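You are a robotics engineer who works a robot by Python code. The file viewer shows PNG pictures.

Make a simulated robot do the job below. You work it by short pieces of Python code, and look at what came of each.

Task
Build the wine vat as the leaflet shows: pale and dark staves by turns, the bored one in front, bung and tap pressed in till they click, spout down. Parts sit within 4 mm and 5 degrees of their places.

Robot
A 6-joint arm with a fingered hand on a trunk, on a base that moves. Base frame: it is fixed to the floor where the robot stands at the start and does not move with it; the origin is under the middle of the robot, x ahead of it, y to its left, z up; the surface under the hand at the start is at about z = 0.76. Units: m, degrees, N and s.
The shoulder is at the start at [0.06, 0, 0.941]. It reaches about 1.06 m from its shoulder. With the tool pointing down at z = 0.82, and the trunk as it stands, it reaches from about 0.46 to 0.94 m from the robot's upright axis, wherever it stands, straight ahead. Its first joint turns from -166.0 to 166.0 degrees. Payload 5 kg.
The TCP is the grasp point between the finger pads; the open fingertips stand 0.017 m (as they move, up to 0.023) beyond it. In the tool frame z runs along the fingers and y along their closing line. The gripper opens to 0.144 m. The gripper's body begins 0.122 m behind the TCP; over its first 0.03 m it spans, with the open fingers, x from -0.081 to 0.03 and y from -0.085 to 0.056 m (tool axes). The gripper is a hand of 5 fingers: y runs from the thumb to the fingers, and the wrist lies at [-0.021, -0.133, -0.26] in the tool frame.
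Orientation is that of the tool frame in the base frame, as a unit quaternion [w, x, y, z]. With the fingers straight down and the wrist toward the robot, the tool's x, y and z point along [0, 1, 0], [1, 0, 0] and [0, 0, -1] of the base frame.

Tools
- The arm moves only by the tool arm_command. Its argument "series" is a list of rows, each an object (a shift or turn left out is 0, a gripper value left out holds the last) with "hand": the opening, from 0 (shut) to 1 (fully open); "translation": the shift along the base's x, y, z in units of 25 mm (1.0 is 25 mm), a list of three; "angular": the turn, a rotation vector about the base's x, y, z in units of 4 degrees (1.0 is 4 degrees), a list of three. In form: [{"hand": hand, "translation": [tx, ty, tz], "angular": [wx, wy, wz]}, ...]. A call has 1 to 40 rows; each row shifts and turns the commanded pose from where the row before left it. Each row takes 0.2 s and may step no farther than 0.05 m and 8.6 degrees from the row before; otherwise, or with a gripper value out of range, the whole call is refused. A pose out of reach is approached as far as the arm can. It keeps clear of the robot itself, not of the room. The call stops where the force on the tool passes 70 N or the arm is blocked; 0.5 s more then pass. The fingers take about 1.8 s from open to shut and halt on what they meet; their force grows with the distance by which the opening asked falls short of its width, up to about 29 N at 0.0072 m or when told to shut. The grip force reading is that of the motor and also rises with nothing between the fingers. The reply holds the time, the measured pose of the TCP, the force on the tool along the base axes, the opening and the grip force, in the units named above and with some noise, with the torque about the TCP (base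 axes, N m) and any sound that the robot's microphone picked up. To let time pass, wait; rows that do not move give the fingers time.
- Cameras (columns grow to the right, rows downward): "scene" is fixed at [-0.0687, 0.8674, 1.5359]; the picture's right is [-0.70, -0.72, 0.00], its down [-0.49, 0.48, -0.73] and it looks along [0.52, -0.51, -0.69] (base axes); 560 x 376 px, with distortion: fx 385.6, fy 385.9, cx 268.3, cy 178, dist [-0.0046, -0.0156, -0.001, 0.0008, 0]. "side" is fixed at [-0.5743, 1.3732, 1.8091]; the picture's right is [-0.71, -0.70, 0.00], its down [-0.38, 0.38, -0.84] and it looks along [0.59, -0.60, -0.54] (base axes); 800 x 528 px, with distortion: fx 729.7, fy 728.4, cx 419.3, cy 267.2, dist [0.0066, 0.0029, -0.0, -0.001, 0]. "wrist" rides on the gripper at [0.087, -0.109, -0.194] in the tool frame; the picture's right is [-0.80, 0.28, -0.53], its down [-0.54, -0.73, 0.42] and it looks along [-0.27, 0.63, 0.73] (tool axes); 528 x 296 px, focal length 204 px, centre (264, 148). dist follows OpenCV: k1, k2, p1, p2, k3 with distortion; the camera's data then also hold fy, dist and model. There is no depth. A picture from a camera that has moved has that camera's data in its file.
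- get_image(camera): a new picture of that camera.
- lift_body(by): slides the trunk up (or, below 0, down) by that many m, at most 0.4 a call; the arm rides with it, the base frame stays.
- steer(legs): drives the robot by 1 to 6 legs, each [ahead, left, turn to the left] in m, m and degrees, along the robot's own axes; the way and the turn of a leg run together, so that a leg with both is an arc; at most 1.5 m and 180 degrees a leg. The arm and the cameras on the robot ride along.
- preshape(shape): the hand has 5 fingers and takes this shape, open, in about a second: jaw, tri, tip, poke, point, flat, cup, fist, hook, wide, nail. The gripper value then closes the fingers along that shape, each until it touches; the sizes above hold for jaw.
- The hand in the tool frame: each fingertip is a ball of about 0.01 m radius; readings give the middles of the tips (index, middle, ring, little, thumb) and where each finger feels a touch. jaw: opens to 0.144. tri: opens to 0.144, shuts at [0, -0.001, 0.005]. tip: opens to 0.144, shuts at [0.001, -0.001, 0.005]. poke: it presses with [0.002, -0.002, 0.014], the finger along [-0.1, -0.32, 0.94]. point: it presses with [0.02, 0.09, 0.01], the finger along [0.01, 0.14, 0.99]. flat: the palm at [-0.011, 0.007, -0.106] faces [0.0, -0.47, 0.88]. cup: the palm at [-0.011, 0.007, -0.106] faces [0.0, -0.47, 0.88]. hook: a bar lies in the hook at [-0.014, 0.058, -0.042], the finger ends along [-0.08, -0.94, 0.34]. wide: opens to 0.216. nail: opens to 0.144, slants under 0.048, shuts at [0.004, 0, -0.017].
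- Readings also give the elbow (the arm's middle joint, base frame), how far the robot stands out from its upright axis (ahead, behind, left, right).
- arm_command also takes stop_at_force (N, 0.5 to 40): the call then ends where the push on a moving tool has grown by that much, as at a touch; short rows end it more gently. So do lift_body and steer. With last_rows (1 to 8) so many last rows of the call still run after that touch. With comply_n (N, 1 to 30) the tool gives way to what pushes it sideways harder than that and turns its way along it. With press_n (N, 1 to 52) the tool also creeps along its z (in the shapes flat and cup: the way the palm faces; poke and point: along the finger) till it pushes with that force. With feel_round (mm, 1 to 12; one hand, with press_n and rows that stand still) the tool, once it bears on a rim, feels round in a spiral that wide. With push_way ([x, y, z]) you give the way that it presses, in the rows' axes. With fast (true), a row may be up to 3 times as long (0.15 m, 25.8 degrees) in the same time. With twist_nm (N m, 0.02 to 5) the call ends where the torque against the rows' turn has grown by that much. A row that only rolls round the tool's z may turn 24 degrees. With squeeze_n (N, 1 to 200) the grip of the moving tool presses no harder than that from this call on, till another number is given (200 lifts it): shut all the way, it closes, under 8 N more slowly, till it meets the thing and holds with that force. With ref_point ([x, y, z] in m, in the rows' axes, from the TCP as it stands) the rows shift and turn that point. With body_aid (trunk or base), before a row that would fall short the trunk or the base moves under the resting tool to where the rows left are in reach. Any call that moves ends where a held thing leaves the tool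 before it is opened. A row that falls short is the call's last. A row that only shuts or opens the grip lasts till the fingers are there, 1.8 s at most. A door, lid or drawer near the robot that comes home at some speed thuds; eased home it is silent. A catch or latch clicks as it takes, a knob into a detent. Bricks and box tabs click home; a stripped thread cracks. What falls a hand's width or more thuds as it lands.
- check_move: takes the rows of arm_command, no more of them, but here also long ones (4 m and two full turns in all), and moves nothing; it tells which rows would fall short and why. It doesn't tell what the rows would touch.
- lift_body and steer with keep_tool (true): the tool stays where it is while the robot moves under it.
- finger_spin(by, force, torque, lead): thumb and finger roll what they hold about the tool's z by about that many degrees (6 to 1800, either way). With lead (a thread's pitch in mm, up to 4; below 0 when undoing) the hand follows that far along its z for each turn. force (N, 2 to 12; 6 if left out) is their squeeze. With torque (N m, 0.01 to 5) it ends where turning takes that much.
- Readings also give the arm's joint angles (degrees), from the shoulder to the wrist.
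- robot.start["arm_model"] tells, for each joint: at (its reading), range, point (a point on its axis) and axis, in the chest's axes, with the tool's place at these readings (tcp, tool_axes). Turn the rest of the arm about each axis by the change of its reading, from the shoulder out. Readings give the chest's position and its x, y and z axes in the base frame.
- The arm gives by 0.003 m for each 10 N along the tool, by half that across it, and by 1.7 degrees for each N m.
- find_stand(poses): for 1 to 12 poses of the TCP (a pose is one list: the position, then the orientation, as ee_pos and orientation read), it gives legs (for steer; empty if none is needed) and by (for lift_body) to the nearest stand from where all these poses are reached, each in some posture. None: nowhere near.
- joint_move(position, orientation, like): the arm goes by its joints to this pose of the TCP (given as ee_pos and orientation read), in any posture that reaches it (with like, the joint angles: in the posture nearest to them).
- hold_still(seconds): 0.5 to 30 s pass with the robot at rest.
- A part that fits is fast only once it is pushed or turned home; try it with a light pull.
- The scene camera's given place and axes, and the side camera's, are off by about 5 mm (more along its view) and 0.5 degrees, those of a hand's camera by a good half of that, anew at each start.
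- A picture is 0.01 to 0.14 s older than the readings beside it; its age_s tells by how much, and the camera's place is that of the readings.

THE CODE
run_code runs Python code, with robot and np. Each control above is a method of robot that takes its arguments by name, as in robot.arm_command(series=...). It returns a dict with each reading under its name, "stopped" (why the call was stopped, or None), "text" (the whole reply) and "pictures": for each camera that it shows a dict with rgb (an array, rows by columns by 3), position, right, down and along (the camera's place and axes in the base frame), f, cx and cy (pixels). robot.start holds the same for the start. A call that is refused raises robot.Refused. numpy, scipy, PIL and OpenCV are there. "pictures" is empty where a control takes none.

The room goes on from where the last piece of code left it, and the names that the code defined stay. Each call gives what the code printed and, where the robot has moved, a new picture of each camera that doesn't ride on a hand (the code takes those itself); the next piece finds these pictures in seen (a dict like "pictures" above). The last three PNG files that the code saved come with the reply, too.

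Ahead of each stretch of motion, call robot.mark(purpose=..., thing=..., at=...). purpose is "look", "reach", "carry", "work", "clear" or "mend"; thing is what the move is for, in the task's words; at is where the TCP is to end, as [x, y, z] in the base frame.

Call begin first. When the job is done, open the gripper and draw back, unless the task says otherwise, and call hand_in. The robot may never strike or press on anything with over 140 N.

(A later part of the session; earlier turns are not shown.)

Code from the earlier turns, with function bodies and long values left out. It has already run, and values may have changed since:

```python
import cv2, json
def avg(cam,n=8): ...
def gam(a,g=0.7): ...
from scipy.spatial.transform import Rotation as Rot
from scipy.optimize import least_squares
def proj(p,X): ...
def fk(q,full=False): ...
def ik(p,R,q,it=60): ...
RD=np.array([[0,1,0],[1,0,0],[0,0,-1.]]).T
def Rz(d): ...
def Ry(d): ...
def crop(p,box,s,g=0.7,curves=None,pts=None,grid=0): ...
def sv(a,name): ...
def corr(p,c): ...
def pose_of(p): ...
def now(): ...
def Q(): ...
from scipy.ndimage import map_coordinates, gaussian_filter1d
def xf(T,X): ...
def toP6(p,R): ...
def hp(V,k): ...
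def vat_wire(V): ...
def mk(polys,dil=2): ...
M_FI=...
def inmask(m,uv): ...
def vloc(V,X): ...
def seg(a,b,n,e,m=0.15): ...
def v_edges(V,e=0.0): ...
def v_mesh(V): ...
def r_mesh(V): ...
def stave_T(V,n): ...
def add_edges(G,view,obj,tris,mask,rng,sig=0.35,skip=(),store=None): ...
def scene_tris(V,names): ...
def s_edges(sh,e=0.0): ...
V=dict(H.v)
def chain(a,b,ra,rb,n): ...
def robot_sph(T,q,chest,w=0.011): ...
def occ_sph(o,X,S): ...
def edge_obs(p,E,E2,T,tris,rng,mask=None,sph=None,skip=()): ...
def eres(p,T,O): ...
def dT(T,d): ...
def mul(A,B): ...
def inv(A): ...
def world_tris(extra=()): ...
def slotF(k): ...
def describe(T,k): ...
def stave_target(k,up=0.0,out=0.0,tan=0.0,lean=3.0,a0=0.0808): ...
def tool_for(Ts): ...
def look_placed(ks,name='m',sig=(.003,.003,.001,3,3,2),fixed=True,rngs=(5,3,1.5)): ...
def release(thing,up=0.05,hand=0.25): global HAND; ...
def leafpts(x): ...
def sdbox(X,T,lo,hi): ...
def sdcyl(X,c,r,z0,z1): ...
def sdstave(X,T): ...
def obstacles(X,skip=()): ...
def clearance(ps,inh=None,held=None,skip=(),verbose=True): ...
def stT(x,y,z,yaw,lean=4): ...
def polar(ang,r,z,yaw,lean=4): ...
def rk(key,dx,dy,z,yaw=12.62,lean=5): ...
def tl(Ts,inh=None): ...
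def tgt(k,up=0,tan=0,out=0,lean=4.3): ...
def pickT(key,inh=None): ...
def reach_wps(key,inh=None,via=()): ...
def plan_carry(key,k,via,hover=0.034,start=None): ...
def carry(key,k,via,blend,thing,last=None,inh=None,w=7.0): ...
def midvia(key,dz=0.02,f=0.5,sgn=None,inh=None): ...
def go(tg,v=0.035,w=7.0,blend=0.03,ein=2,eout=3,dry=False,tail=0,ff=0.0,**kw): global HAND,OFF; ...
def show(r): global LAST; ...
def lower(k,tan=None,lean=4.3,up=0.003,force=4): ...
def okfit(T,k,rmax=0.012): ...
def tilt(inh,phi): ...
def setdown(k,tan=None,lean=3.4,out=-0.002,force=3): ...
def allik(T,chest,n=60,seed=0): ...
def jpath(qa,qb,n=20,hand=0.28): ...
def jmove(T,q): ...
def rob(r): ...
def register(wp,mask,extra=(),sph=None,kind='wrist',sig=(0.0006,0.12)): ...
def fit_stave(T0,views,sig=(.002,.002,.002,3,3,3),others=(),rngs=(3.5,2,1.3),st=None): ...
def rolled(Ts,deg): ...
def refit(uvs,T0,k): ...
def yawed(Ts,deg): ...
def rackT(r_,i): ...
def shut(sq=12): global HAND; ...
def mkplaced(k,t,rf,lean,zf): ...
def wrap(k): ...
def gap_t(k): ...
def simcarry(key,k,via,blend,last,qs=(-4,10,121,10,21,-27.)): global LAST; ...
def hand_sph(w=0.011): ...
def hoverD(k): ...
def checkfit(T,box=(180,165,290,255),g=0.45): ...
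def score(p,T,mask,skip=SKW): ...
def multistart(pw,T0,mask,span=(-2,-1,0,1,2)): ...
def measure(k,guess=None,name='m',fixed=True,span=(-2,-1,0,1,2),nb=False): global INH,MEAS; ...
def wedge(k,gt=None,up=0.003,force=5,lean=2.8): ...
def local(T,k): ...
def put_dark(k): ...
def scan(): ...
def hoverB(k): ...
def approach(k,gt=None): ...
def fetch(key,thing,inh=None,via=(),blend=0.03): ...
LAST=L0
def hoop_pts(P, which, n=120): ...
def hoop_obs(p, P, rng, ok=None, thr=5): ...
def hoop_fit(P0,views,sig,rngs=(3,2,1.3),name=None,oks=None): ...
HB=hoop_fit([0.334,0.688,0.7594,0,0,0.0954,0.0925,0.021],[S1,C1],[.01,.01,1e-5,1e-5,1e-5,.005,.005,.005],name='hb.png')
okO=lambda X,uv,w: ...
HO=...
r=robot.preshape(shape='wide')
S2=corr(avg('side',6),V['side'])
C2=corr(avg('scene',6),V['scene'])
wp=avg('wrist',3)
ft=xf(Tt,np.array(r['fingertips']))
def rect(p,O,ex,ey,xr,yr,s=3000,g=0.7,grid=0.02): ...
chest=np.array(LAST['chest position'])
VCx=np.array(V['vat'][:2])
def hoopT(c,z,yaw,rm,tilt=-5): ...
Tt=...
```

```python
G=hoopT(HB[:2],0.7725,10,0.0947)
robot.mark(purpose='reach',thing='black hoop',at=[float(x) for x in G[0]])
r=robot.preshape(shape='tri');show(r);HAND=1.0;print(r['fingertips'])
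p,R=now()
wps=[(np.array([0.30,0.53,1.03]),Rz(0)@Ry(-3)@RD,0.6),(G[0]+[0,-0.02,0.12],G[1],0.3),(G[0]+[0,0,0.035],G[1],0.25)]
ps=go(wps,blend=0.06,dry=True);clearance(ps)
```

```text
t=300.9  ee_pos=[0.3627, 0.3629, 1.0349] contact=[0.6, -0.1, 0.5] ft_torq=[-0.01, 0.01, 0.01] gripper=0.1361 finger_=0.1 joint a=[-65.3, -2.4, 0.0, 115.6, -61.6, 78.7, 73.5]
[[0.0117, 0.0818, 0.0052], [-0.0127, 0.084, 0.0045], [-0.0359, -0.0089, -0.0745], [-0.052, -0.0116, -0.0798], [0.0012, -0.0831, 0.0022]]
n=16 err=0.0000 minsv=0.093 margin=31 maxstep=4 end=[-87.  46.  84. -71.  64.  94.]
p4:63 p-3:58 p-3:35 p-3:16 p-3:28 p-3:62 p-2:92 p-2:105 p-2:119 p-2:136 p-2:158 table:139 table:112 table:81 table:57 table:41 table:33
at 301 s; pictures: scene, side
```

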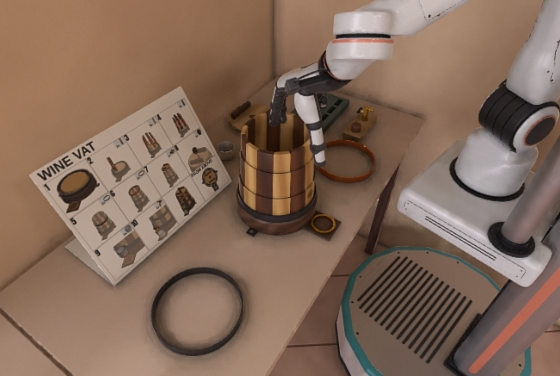

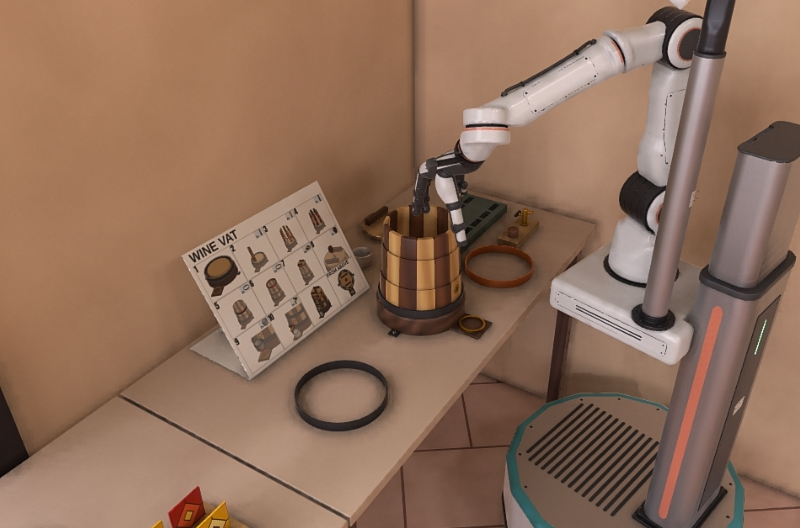

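```python
wps[0]=(np.array([0.30,0.52,1.055]),Rz(0)@Ry(-3)@RD,0.6)
ps=go(wps,blend=0.08,dry=True);clearance(ps)
r=go(wps,blend=0.08);print(r['fingertips'])
wp=avg('wrist',6);pw=corr(wp,V['wrist'])
sv(crop(pw,(60,40,400,296),3.5,0.7,[hoop_pts(HB,w)[0] for w in ('to','bi')]),'w.png')
```

```text
n=16 err=0.0000 minsv=0.093 margin=31 maxstep=4 end=[-87.  46.  84. -71.  64.  94.]
p4:63 p-3:58 p-3:37 p-3:25 p-3:41 p-3:71 p-3:103 p-2:113 p-2:124 p-2:139 p-2:159 table:141 table:113 table:82 table:58 table:42 table:33
t=304.7  ee_pos=[0.241, 0.6691, 0.8137] contact=[0.4, -0.1, 0.6] ft_torq=[0.03, -0.02, 0.01] gripper=0.0362 finger_=0.1 joint a=[-87.2, 45.1, 0.0, 84.2, -71.2, 63.9, 94.4]
   off target mm [-0.4 -1.8  1.7] deg [-0.19 -0.29 -0.07]
[[0.0112, 0.028, 0.006], [-0.013, 0.0297, 0.006], [-0.0359, -0.0094, -0.078], [-0.0524, -0.0128, -0.0879], [-0.0003, -0.0286, 0.0036]]
at 305 s; pictures: scene, side, w.png
```

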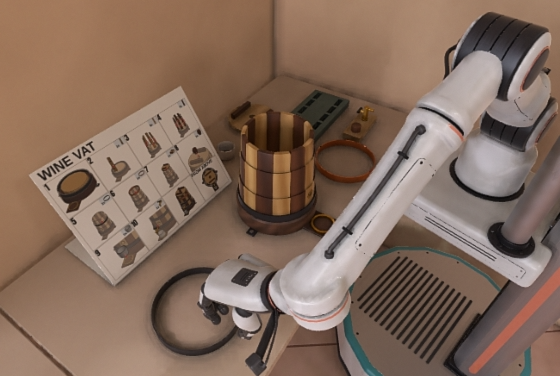

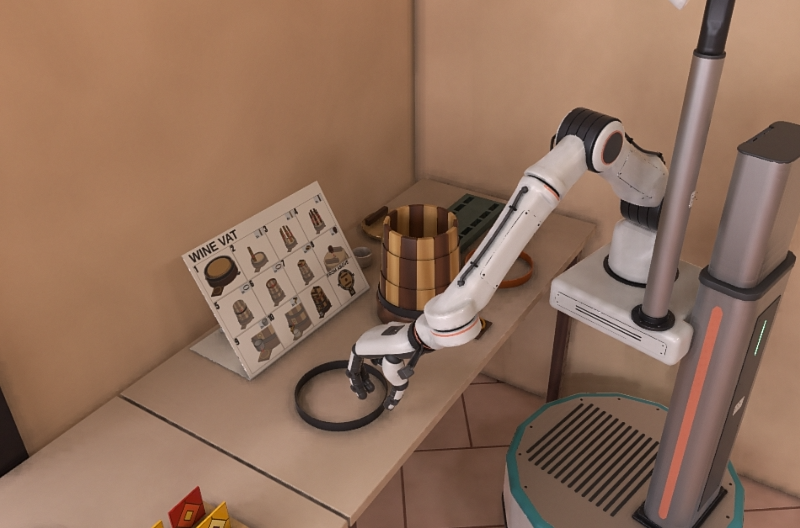

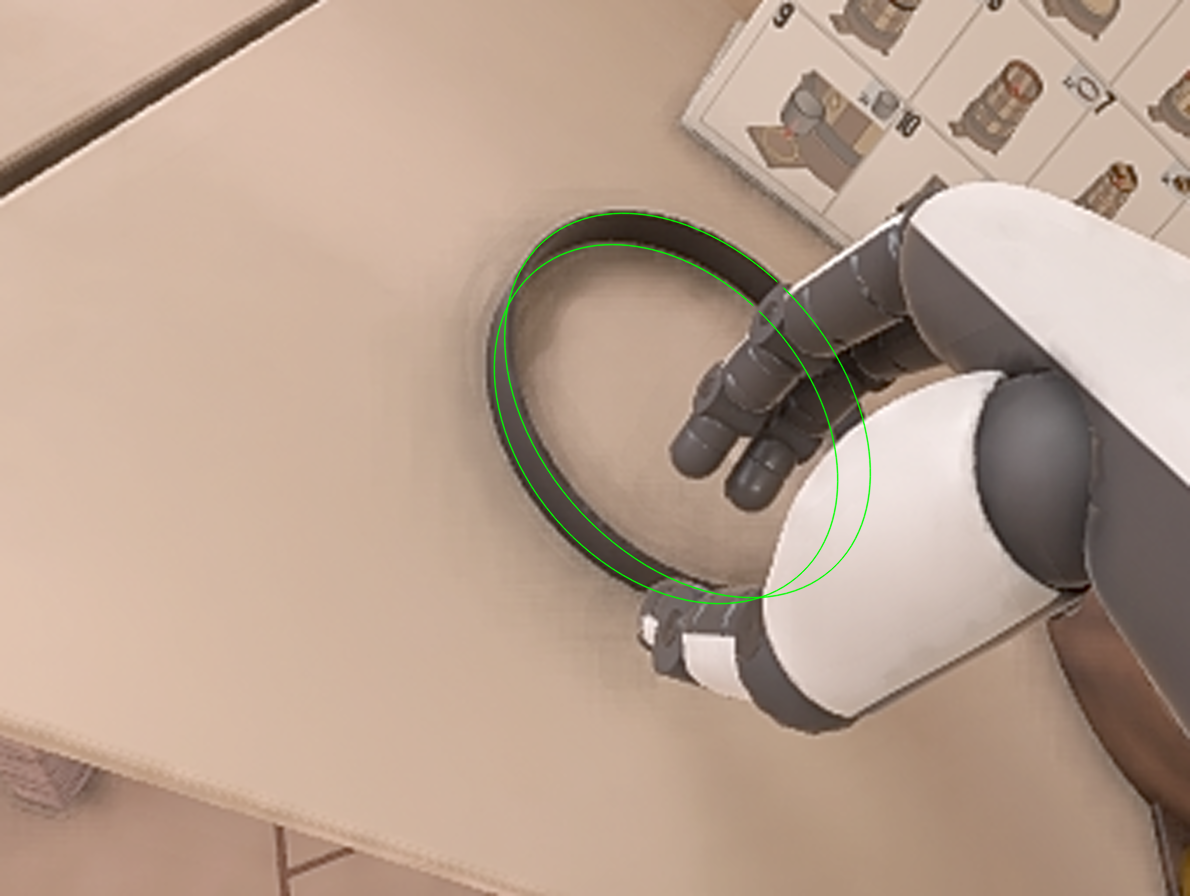

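```python
r=go([(G[0]-[0,0,0.0005],G[1],0.18)],v=0.008,ein=1,eout=2,stop_at_force=3,ff=0.3)
print(now()[0]-G[0])
```

```text
t=307.0 STOP:stopped in row 7: the force on the tool changed by as much as was aske ee_pos=[0.2414, 0.6697, 0.7805] contact=[-0.2, -1.1, 0.5] ft_torq=[0.0, 0.02, 0.0] gripper=0.027 finger_=0.1 joint a=[-87.1, 48.2, 0.0, 83.8, -71.9, 61.3, 98.0]
   touch: [-, -, -, -, [0.0051, -0.0287, 0.018]]
   off target mm [-1.2 -0.2  3.1] deg [ 0.09  0.08 -0.  ]
[-0.0012 -0.0002  0.0026]
at 307 s; pictures: scene, side
```

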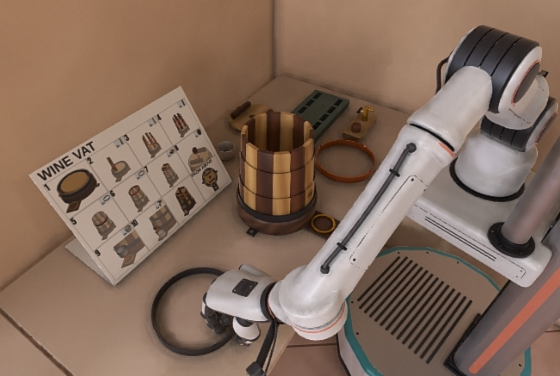

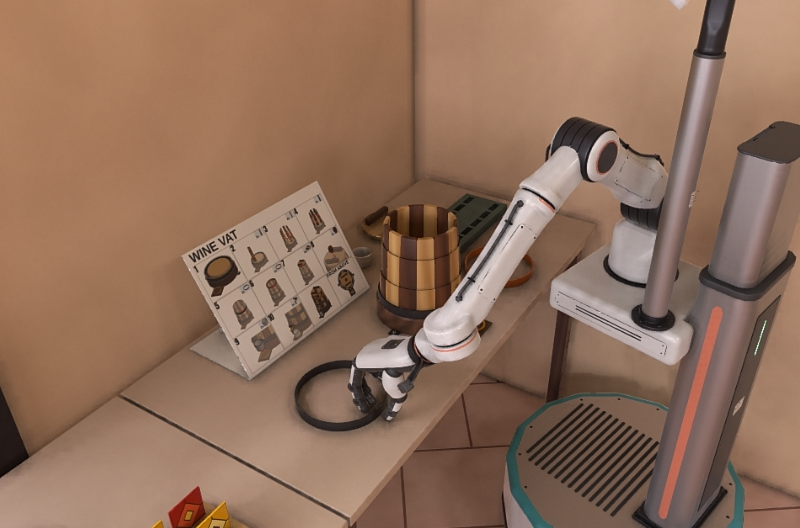

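```python
r=robot.arm_command(series=[{'hand':0.12},{'hand':0.06,'translation':[0,0,-0.03]},{'hand':0.0}],squeeze_n=28);HAND=0.0;show(r);print(r['fingertips'])
wp=avg('wrist',6);pw=corr(wp,V['wrist'])
sv(crop(pw,(150,70,350,270),4.5,0.6,[hoop_pts(HB,w)[0] for w in ('to','bi')]),'w.png')
```

```text
t=308.7  ee_pos=[0.2425, 0.6728, 0.7796] contact=[0.2, -0.5, 0.0] ft_torq=[0.0, 0.02, 0.02] gripper=0.0084 finger_=28.5 joint a=[-87.0, 48.5, 0.0, 83.7, -72.0, 61.2, 98.1]
   touch: [[0.0122, 0.0033, 0.0034], [-0.0128, 0.0034, 0.0025], -, -, [0.0017, 0.0008, 0.0022]]
[[0.0114, 0.0118, 0.0037], [-0.0115, 0.0118, 0.0044], [-0.0355, -0.01, -0.0873], [-0.0508, -0.0099, -0.0952], [0.0005, -0.0065, 0.0024]]
at 309 s; pictures: scene, side, w.png
```

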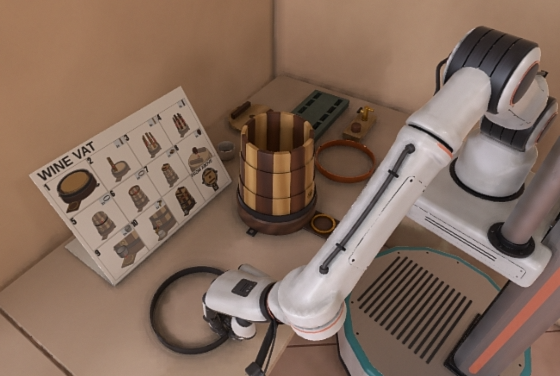

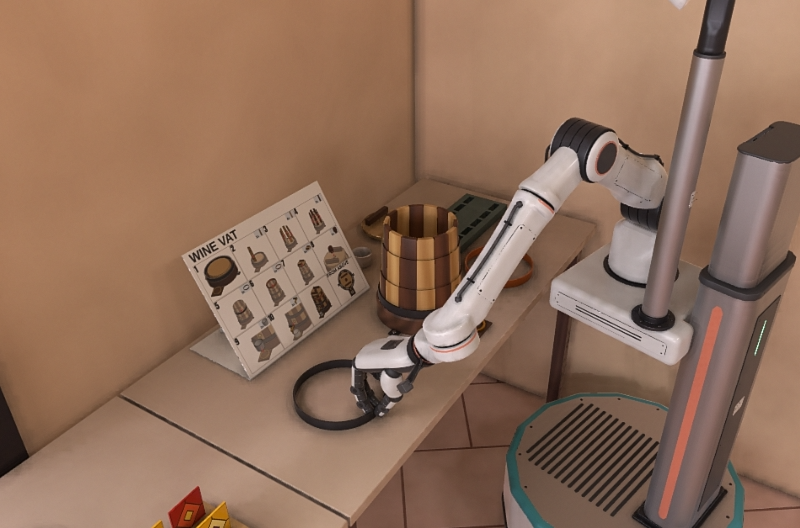

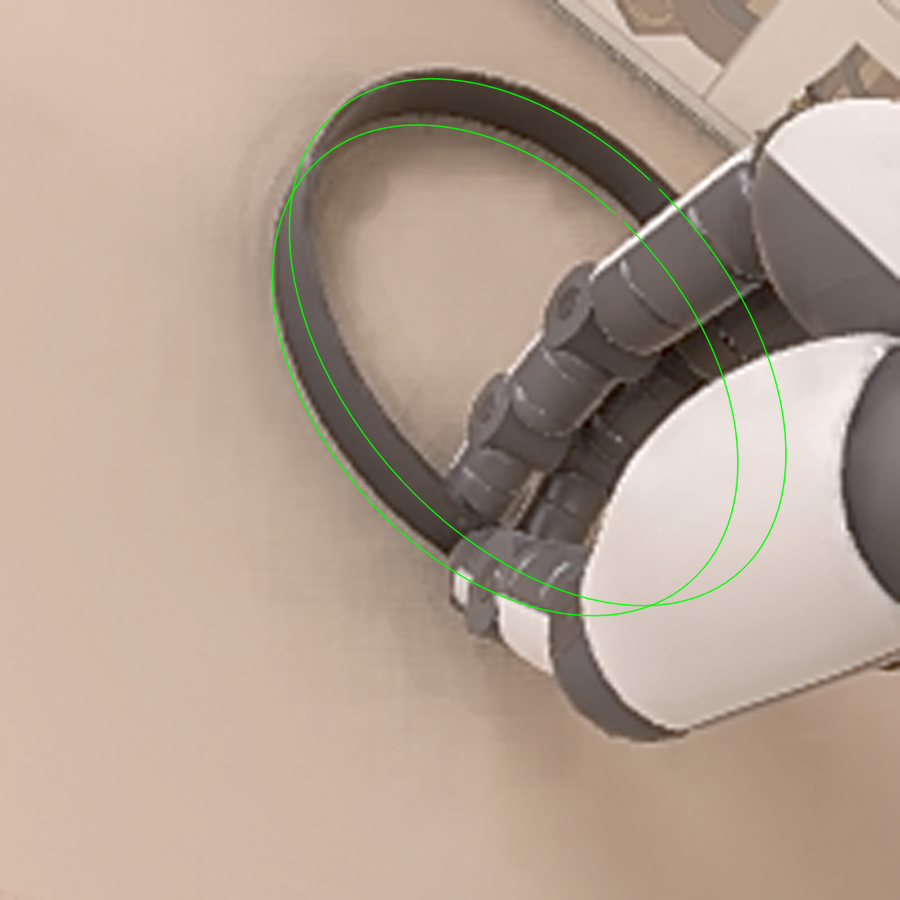

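```python
def occ_cyl(c,X,cen,R,z0,z1):
    out=np.zeros(len(X),bool)
    for t in np.linspace(0.003,0.45,90):
        d=c-X;d/=np.linalg.norm(d,axis=1)[:,None];Y=X+d*t
        out|=(np.hypot(Y[:,0]-cen[0],Y[:,1]-cen[1])<R+(1.004-Y[:,2])*0.06)&(Y[:,2]<z1)&(Y[:,2]>z0)
    return out
def hoop_meas(P0,name='m.png',sig=(.01,.01,.01,.15,.15,1e-5,1e-5,1e-5),rngs=(6,4,2.5,1.5,1.3),reg=False,w=0.02):
    wp=avg('wrist',6);Tt=pose_of(wp);pw=corr(wp,V['wrist'])
    if reg: pw,d,n=register(wp,M_FI,[]);print('corr',np.round(d[:3]*1e3,1),np.round(np.degrees(d[3:]),2),n)
    S=robot_sph(Tt,Q(),np.array(LAST['chest position']),w);S[:,3]+=0.004
    views=[pw]+[corr(avg(c,4),V[c]) for c in ('side','scene')]
    oks=[(lambda X,uv,w_,p=p:~occ_sph(p['position'],X,S)&~occ_cyl(p['position'],X,VCx,0.084,0.76,1.005)) for p in views]
    P=hoop_fit(P0,views,sig,rngs,name=name,oks=oks)
    return P,Tt
def hoopF(P): return np.array(P[:3]),Rot.from_rotvec([P[3],P[4],0]).as_matrix()
def hoopP(F,P):
    z=F[1][:,2];rv_=np.cross([0,0,1],z);rv_*=np.arcsin(min(1,np.linalg.norm(rv_)))/max(1e-9,np.linalg.norm(rv_));return np.concatenate([F[0],rv_[:2],P[5:]])
P1,Tt=hoop_meas(HB,name=None,sig=(.01,.01,.002,.02,.02,1e-5,1e-5,1e-5))
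HIN=mul(inv(Tt),hoopF(P1))
robot.mark(purpose='carry',thing='black hoop',at=[0.343,0.347,1.02])
p,R=now()
r=go([(p+[0,0,0.025],R)],v=0.008,ein=2,eout=2,tail=2);print(r['fingertips'])
P2,Tt=hoop_meas(hoopP(mul(now(),HIN),HB))
```

```text
[0.3369 0.6889 0.7602] [ 0.34 -0.16] [96.3 93.  20.4] [(119, 0.83), (156, 0.3), (151, 0.27)]
t=310.5  ee_pos=[0.2409, 0.6706, 0.8046] contact=[-0.7, 0.5, -1.5] ft_torq=[-0.02, 0.03, 0.04] gripper=0.0083 finger_=28.3 joint a=[-87.1, 45.8, 0.0, 84.3, -71.0, 62.6, 95.5]
   mean force: [0.18, -0.43, -1.67] | touch: [[0.012, 0.0042, 0.0022], [-0.0141, 0.0047, 0.0034], -, -, [0.0004, 0.0011, 0.0036]]
   off target mm [-0.4  0.1 -0.4] deg [-0.01  0.21 -0.03]
[[0.0114, 0.0118, 0.0037], [-0.0131, 0.0119, 0.0047], [-0.0362, -0.0066, -0.0933], [-0.0531, -0.0069, -0.1011], [0.0005, -0.0065, 0.0024]]
[0.3376 0.6887 0.783 ] [-2.41  0.34] [96.3 93.  20.4] [(76, 0.55), (112, 0.71), (119, 0.62)]
at 311 s; pictures: scene, side, m.png
```

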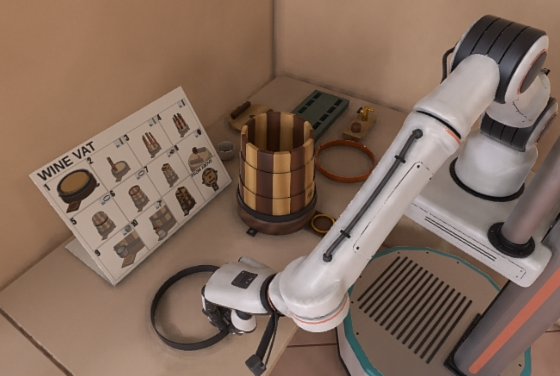

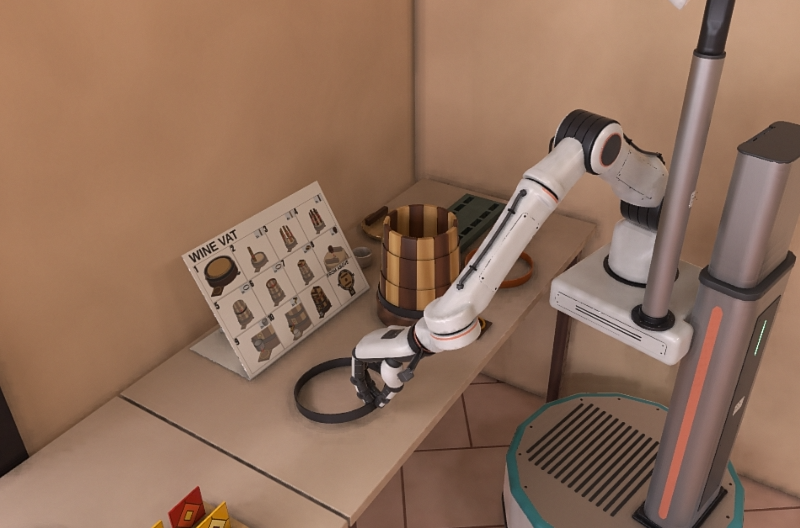

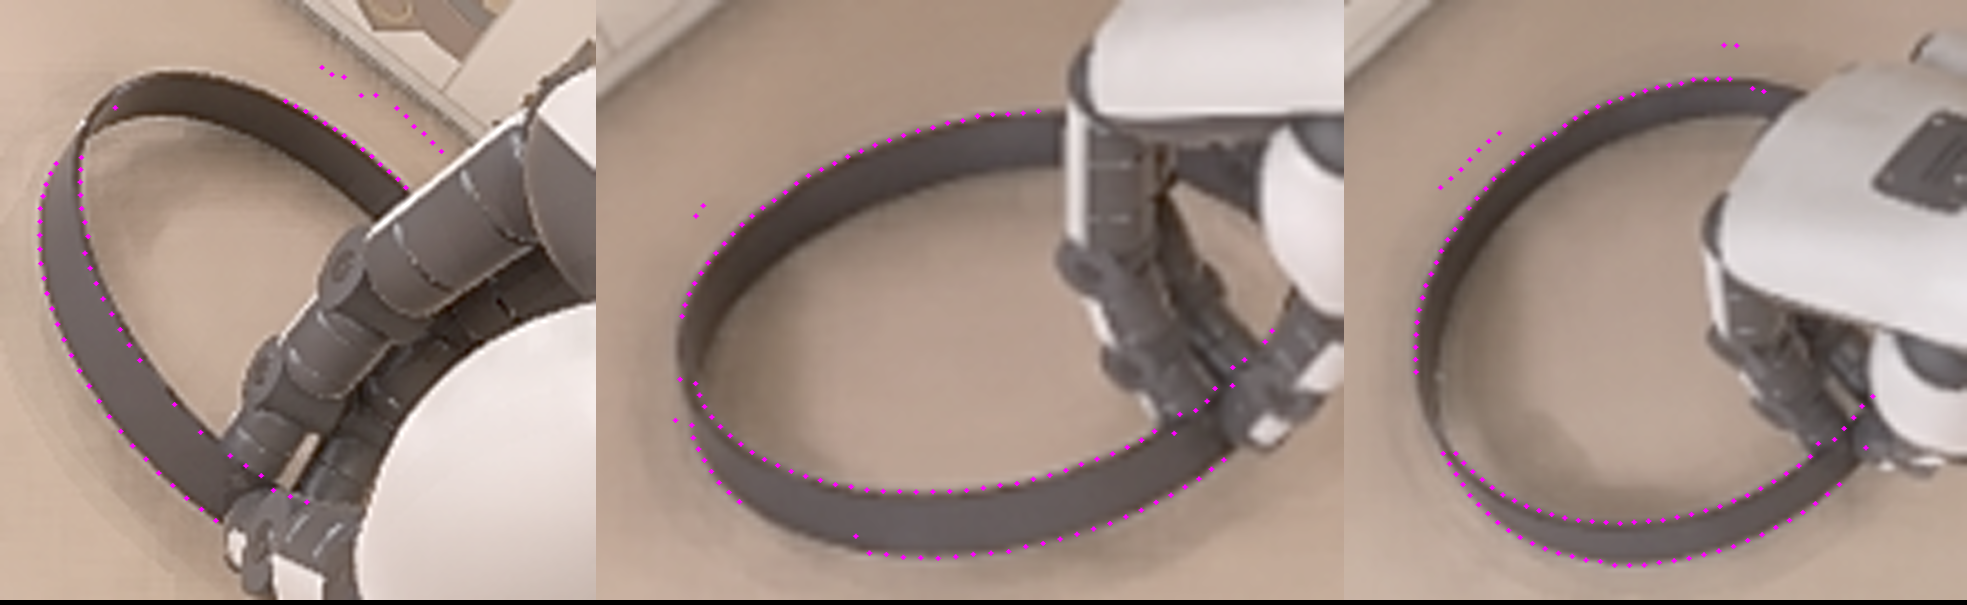

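```python
def hoop_fit2(P0,views,oks,sig,tilt_axis=None,name='m.png',feat=None,tilts=(0,3,6,9,12,-3)):
    # feat: image -> map that is high on the hoop
    feat=feat or (lambda a:-np.log(a.astype(float).mean(2)+10))
    FM=[cv2.GaussianBlur(feat(p['rgb']),(0,0),0.6) for p in views];sig=np.array(sig)
    def obs(P,rng):
        OO=[]
        for p,fm,ok in zip(views,FM,oks):
            O=[]
            for w,near in (('bo',1),('ti',1),('to',0),('bi',0)):
                X,X2,a=hoop_pts(P,w);F=hoopF(P);nr=np.stack([np.cos(a),np.sin(a),0*a],1)@F[1].T;d=p['position']-X;d-=np.outer(d@F[1][:,2],F[1][:,2]);d/=np.linalg.norm(d,axis=1)[:,None]
                c=(d*nr).sum(1);m=(c>0.1) if near else (c<-0.1)
                if w[1]=='i': m&=np.abs(c)>0.3
                uv=proj(p,X);t=proj(p,X2)-uv;t/=np.linalg.norm(t,axis=1)[:,None];n=np.stack([-t[:,1],t[:,0]],1)
                oth=proj(p,hoop_pts(P,{'bo':'ti','ti':'bo','to':'bi','bi':'to'}[w])[0]);n*=np.sign(((oth-uv)*n).sum(1))[:,None]
                s=np.arange(-rng-1,rng+1.01,0.25);q=uv[:,None]+n[:,None]*s[None,:,None]
                pr=sum(map_coordinates(fm,[q[...,1]+t[:,1:2]*e,q[...,0]+t[:,0:1]*e],order=1,mode='nearest') for e in (-1,0,1))/3
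                g=gaussian_filter1d(pr,2,axis=1,order=1)*4;sc=g*np.exp(-0.5*(s/rng)**2)*(np.abs(s)<=rng);i=np.clip(sc.argmax(1),1,len(s)-2);kk=np.arange(len(uv))
                A,B,C=g[kk,i-1],g[kk,i],g[kk,i+1];dd=s[i]+np.clip(0.125*(A-C)/(A-2*B+C-1e-9),-.25,.25)
                H_,W_=fm.shape;m&=(B>0.04)&(B>=A)&(B>=C)&(uv[:,0]>3)&(uv[:,0]<W_-4)&(uv[:,1]>3)&(uv[:,1]<H_-4)
                ix=np.where(m)[0]
                if len(ix): ix=ix[ok(X[ix],uv[ix],w)]
                O.append((w,ix,(uv+n*dd[:,None])[ix],n[ix],B[ix]))
            OO.append(O)
        return OO
    def run(P,rngs):
        for rng in rngs:
            OO=obs(P,rng)
            def f(P,raw=False):
                o=[np.concatenate([((proj(p,hoop_pts(P,w)[0][ix])-uv)*n).sum(1) for w,ix,uv,n,B in O if len(ix)]+[np.zeros(0)]) for p,O in zip(views,OO)]
                return o if raw else np.concatenate([rob(x/0.4) for x in o]+[(P-P0)/sig])
            P=least_squares(f,P,x_scale=np.maximum(sig,1e-5),max_nfev=15).x
        o=f(P,True);return P,sum(np.exp(-0.5*(x/0.5)**2).sum() for x in o),o,OO
    P0=np.array(P0,float);C=[P0]
    if tilt_axis is not None:
        C=[];pc,ax=tilt_axis;F=hoopF(P0)
        for t in tilts:
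            Rr=Rot.from_rotvec(np.radians(t)*np.array(ax)).as_matrix();C.append(hoopP((pc+Rr@(F[0]-pc),Rr@F[1]),P0))
    Rs=[run(P,(4,2.5)) for P in C];P=max(Rs,key=lambda x:x[1])[0];P,sc,o,OO=run(P,(2,1.3))
    print(np.round(P[:3],4),'tilt',np.round(np.degrees(P[3:5]),2),np.round(P[5:]*1e3,1),[(len(x),round(float(np.sqrt(np.mean(x**2))),2)) for x in o if len(x)])
    if name:
        ims=[]
        for p,O in zip(views,OO):
            uv=np.vstack([proj(p,hoop_pts(P,w)[0]) for w in ('bo','to')]);H_,W_=p['rgb'].shape[:2]
            b=(max(0,int(uv[:,0].min())-14),max(0,int(uv[:,1].min())-14),min(W_,int(uv[:,0].max())+14),min(H_,int(uv[:,1].max())+14))
            s=min(600/(b[3]-b[1]),620/(b[2]-b[0]));a=crop(p,b,s,0.6,None,np.vstack([o_[2] for o_ in O]));ims.append(np.pad(a,((0,605-a.shape[0]),(0,0),(0,0))))
        sv(np.hstack(ims),name)
    return P
def hoop_meas(P0,name='m.png',sig=(.01,.01,.01,.2,.2,1e-5,1e-5,1e-5),reg=False,w=0.02,held=True,feat=None,cams=('wrist','side','scene'),tilts=(0,3,6,9,12,-3)):
    wp=avg('wrist',6);Tt=pose_of(wp);pw=corr(wp,V['wrist'])
    if reg: pw,d,n=register(wp,M_FI,[]);print('corr',np.round(d[:3]*1e3,1),np.round(np.degrees(d[3:]),2),n)
    S=robot_sph(Tt,Q(),np.array(LAST['chest position']),w);S[:,3]+=0.003
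    views=[pw if c=='wrist' else corr(avg(c,4),V[c]) for c in cams]
    oks=[(lambda X,uv,w_,p=p:~occ_sph(p['position'],X,S)&~occ_cyl(p['position'],X,VCx,0.084,0.76,1.005)) for p in views]
    P=hoop_fit2(P0,views,oks,sig,(Tt[0],Tt[1][:,0]) if held else None,name,feat,tilts)
    return P,Tt
P2,Tt=hoop_meas(hoopP(mul(now(),HIN),HB))
print(np.round(toP6(RD@mul(inv(Tt),hoopF(P2))[0]*1e3,RD@mul(inv(Tt),hoopF(P2))[1]),1), np.round(toP6(RD@HIN[0]*1e3,RD@HIN[1]),1))
```

```text
[0.3336 0.687  0.7724] tilt [-0.4   7.27] [96.3 93.  20.4] [(43, 0.33), (87, 0.21), (104, 0.19)]
[ 90.4   0.  -38.9 -10.2  12.1  -1.4] [ 94.5   1.5 -27.2 -10.1   4.9  -0.6]
at 311 s; pictures: m.png
```

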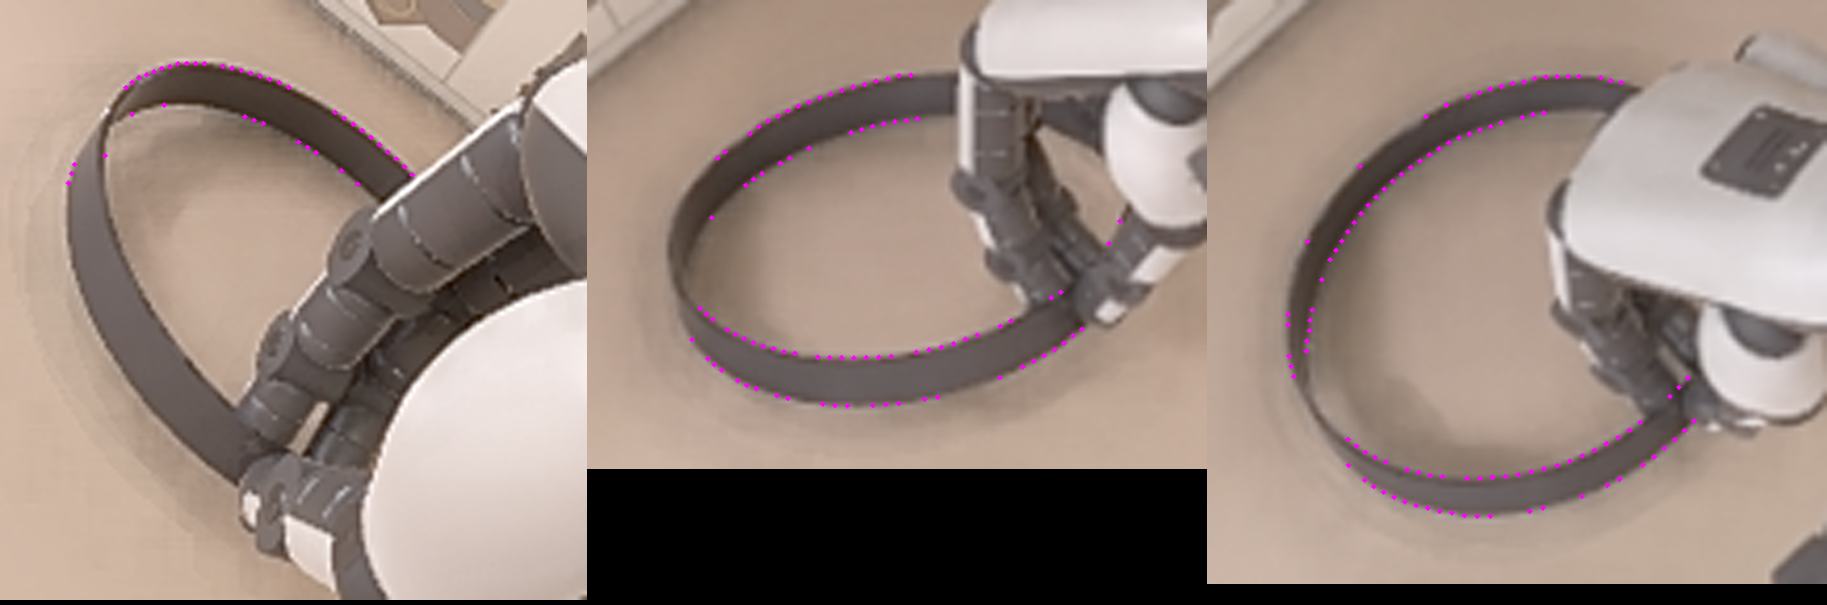

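```python
wp=avg('wrist',6);pw=corr(wp,V['wrist']);Tt=pose_of(wp);S2=corr(avg('side',6),V['side']);C2=corr(avg('scene',6),V['scene'])
o=Tt[0]+Tt[1][:,0]*0.011
sv(np.hstack([rect(p_,o,Tt[1][:,1],Tt[1][:,2],(-.07,.09),(-.12,.04),4000,0.55,0.01) for p_ in (S2,pw)]),'h.png')
ex=Rz(12.9)@[1,0,0];ey=Rz(12.9)@[0,1,0];O_=np.array([0.145,0.63,0.7594])
sv(np.hstack([rect(p_,O_,-ey,-ex,(-.2,.1),(-.04,.04),2500,0.7,0.01) for p_ in (pw,S2)]),'w.png')
print(robot.get_image(camera='side').keys())
```

```text
dict_keys(['stopped', 'text', 'taken', 'pictures'])
at 311 s; pictures: h.png, w.png
```

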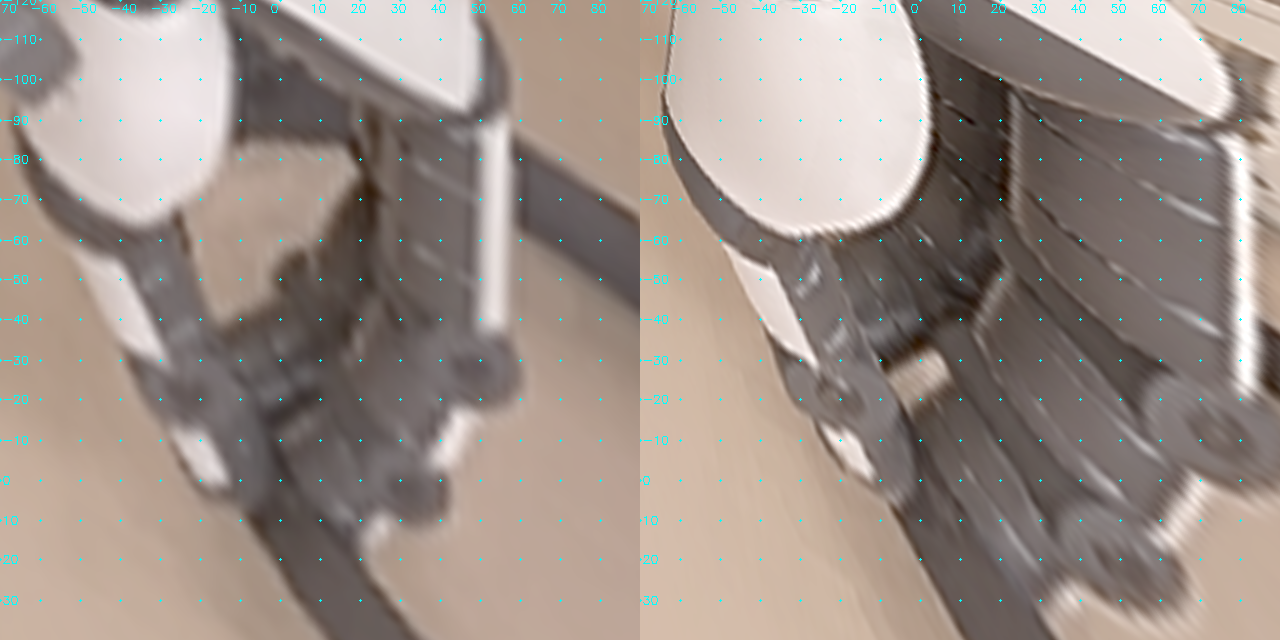

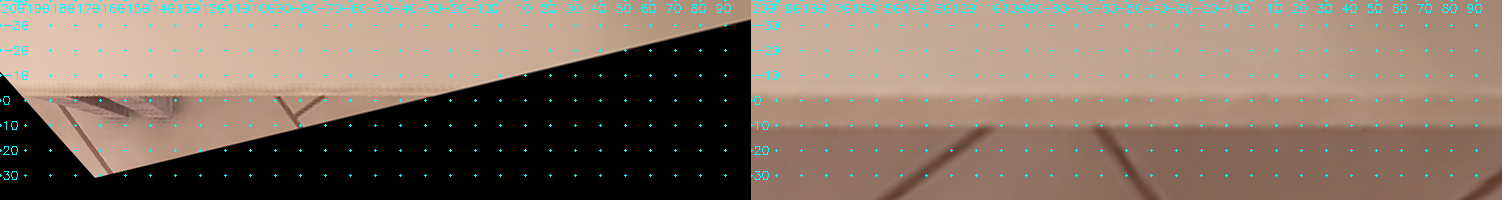

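```python
EDGE=O_+0.002*ex
def edge_d(p): return float((np.array(p)[:2]-EDGE[:2])@ex[:2])
def slantT(c,ztop,yaw,Ri,th=25,dep=0.0045):
    R=Rz(yaw)@Ry(-th)@RD; ic=np.array([c[0],c[1],ztop-dep])-Rz(yaw)@[Ri-0.0093,0,0]
    return ic-R@[0,0.0128,0.004],R
chest=np.array(LAST['chest position'])
cB=P2[:2]-ex[:2]*(edge_d(P2)-0.0963+0.010);print(cB,edge_d(P2)-0.0963, edge_d(HO)-0.089)
Tt=slantT(cB,0.7798,12.9,0.093);print(Tt[0]);q_,e,s_=ik(Tt[0]-chest,Tt[1],Q(),200);print(np.round(q_),e,s_)
print(np.round(fk(q_,True)[2]+chest,3))
for yaw in (-45,-30,-13,0,13):
  for z in (1.02,1.06):
    Tt=slantT(VCx,z,yaw,0.093);q2,e,s_=ik(Tt[0]-chest,Tt[1],q_,200);print(yaw,z,np.round(q2),round(e,4),round(s_,3))
```

```text
[0.2281 0.6628] 0.09826021444568375 0.04661618012358634
[0.1335 0.6412 0.7735]
[-104.   52.   90.  -94.   82.  116.] 2.131071535598909e-06 0.10617540553047504
[[ 0.06   0.002  0.897]
 [ 0.06   0.002  1.069]
 [-0.017  0.296  1.254]
 [-0.044  0.404  1.174]
 [-0.087  0.569  0.953]
 [-0.026  0.583  0.92 ]]
-45 1.02 [-77.  28.  91. -93. 124.  88.] 0.0 0.096
-45 1.06 [-77.  26.  89. -97. 129.  81.] 0.0 0.09
-30 1.02 [-80.  17. 108. -90. 108.  95.] 0.0 0.119
-30 1.06 [-80.  14. 106. -93. 112.  89.] 0.0 0.116
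-13 1.02 [-82.   3. 126. -92.  91. 100.] 0.0 0.135
-13 1.06 [-82.  -0. 123. -92.  95.  93.] 0.0 0.133
0 1.02 [-81.  -8. 138. -95.  78. 102.] 0.0 0.133
0 1.06 [-81. -12. 135. -93.  81.  94.] 0.0 0.133
13 1.02 [-76. -21. 149. -98.  62. 101.] 0.0 0.101
13 1.06 [-76. -25. 145. -93.  63.  91.] 0.0 0.102
at 311 s; pictures: none, as the robot has not moved
```

```python
Fh=(np.array([cB[0],cB[1],0.7598]),Rz(2.9));Tf=mul(Fh,inv(HIN));print(Tf[0])
robot.mark(purpose='mend',thing='black hoop',at=[float(x) for x in slantT(cB,0.7798,12.9,0.093)[0]])
p,R=now()
r=go([(Tf[0]+ex*0.02+[0,0,0.008],Tf[1]),Tf],v=0.018,blend=0.015,ein=2,eout=3,stop_at_force=6)
P3,Tt=hoop_meas(hoopP(Fh,HB),tilts=(0,2))
print('overhang',0.0963-edge_d(P3))
```

```text
[0.1344 0.6398 0.7788]
t=315.5  ee_pos=[0.1333, 0.6395, 0.7802] contact=[0.3, -0.5, -0.7] ft_torq=[0.02, 0.0, 0.0] gripper=0.0069 finger_=27.8 joint a=[-97.1, 43.9, 0.0, 91.9, -72.0, 64.0, 104.1]
   touch: [[0.0131, 0.0045, 0.003], [-0.0115, 0.0033, 0.003], -, -, [0.0002, 0.0011, 0.0039]]
   off target mm [-0.8 -1.   0.8] deg [-0.13 -0.07 -0.03]
[0.2295 0.658  0.76  ] tilt [0.27 0.39] [96.3 93.  20.4] [(82, 0.21), (84, 0.26), (68, 0.2)]
overhang 0.009711140221518477
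at 316 s; pictures: scene, side, m.png
```

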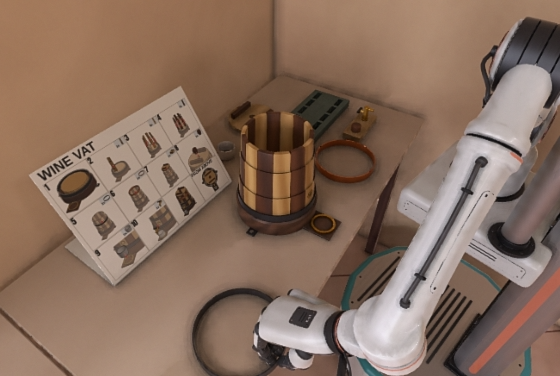

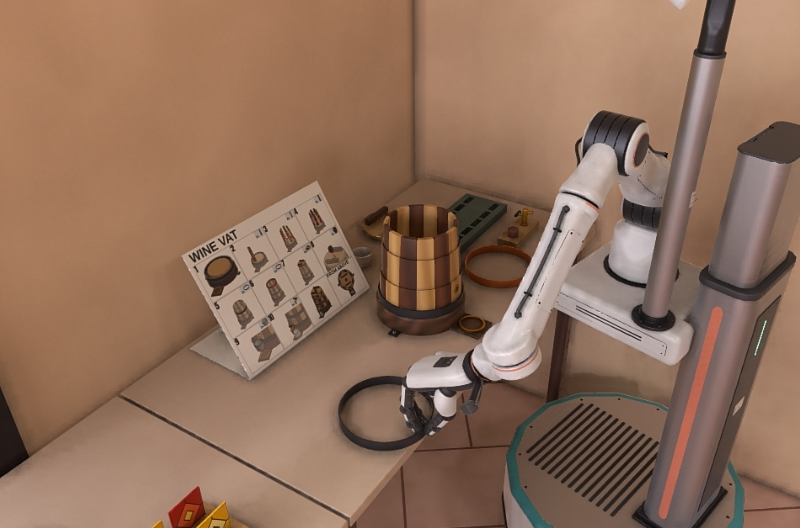

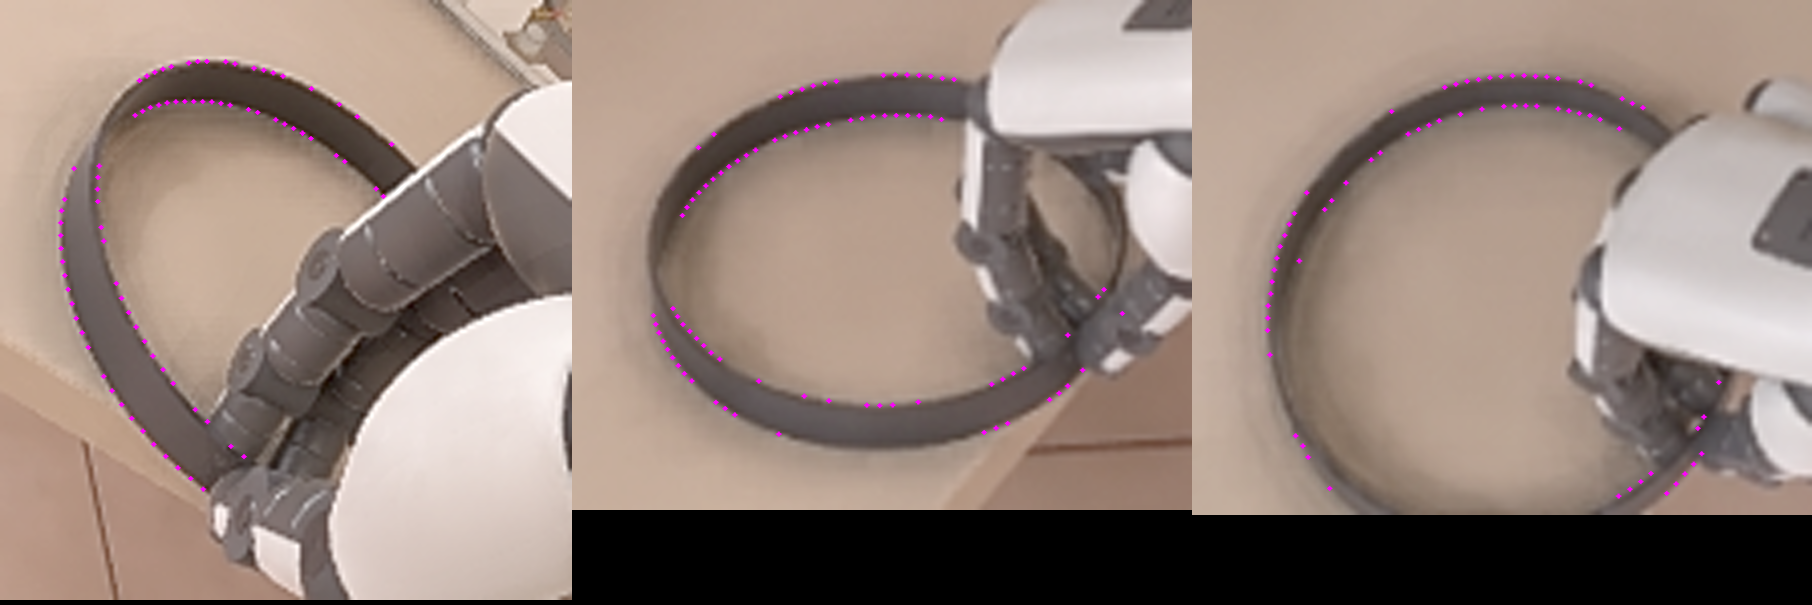

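```python
G=slantT(P3[:2],0.7798,12.9,0.093,25,0.005)
r=robot.arm_command(series=[{'hand':0.17}]);HAND=0.17;show(r)
r=go([(G[0],G[1],0.17)],v=0.01,w=5,ein=1,eout=2,stop_at_force=4,ff=0.4);print(r['fingertips'])
P4,Tt=hoop_meas(P3,held=False,sig=(.005,.005,.002,.02,.02,1e-5,1e-5,1e-5),w=0.025)
ft=xf(Tt,np.array(r['fingertips']));print(np.round((ft[:,2]-P4[2])*1e3,1),np.round(np.hypot(*(ft[:,:2]-P4[:2]).T)*1e3,1))
```

```text
t=317.0  ee_pos=[0.1333, 0.6394, 0.7805] contact=[0.3, -0.2, -0.4] ft_torq=[0.01, -0.01, 0.01] gripper=0.0255 finger_=0.0 joint a=[-97.0, 43.9, 0.0, 91.9, -71.9, 63.9, 104.0]
   mean force: [0.13, -0.04, -0.39]
t=319.2  ee_pos=[0.1373, 0.6365, 0.7715] contact=[0.6, 0.3, 0.7] ft_torq=[0.01, 0.02, 0.01] gripper=0.0255 finger_=0.0 joint a=[-104.4, 52.0, 0.0, 91.0, -94.9, 82.2, 116.6]
   off target mm [ 1.7  0.2 -1.5] deg [-0.04 -0.49 -0.16]
[[0.012, 0.0218, 0.005], [-0.0118, 0.0221, 0.0055], [-0.0348, -0.0101, -0.079], [-0.0516, -0.0102, -0.0881], [0.0003, -0.0235, 0.0041]]
[0.2284 0.6583 0.7599] tilt [-0.07  0.02] [96.3 93.  20.4] [(82, 0.14), (139, 0.17), (93, 0.18)]
[16.5 16.2 78.7 86.9 -2.2] [ 73.3  73.1 142.  150.8 113.8]
at 319 s; pictures: scene, side, m.png
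```

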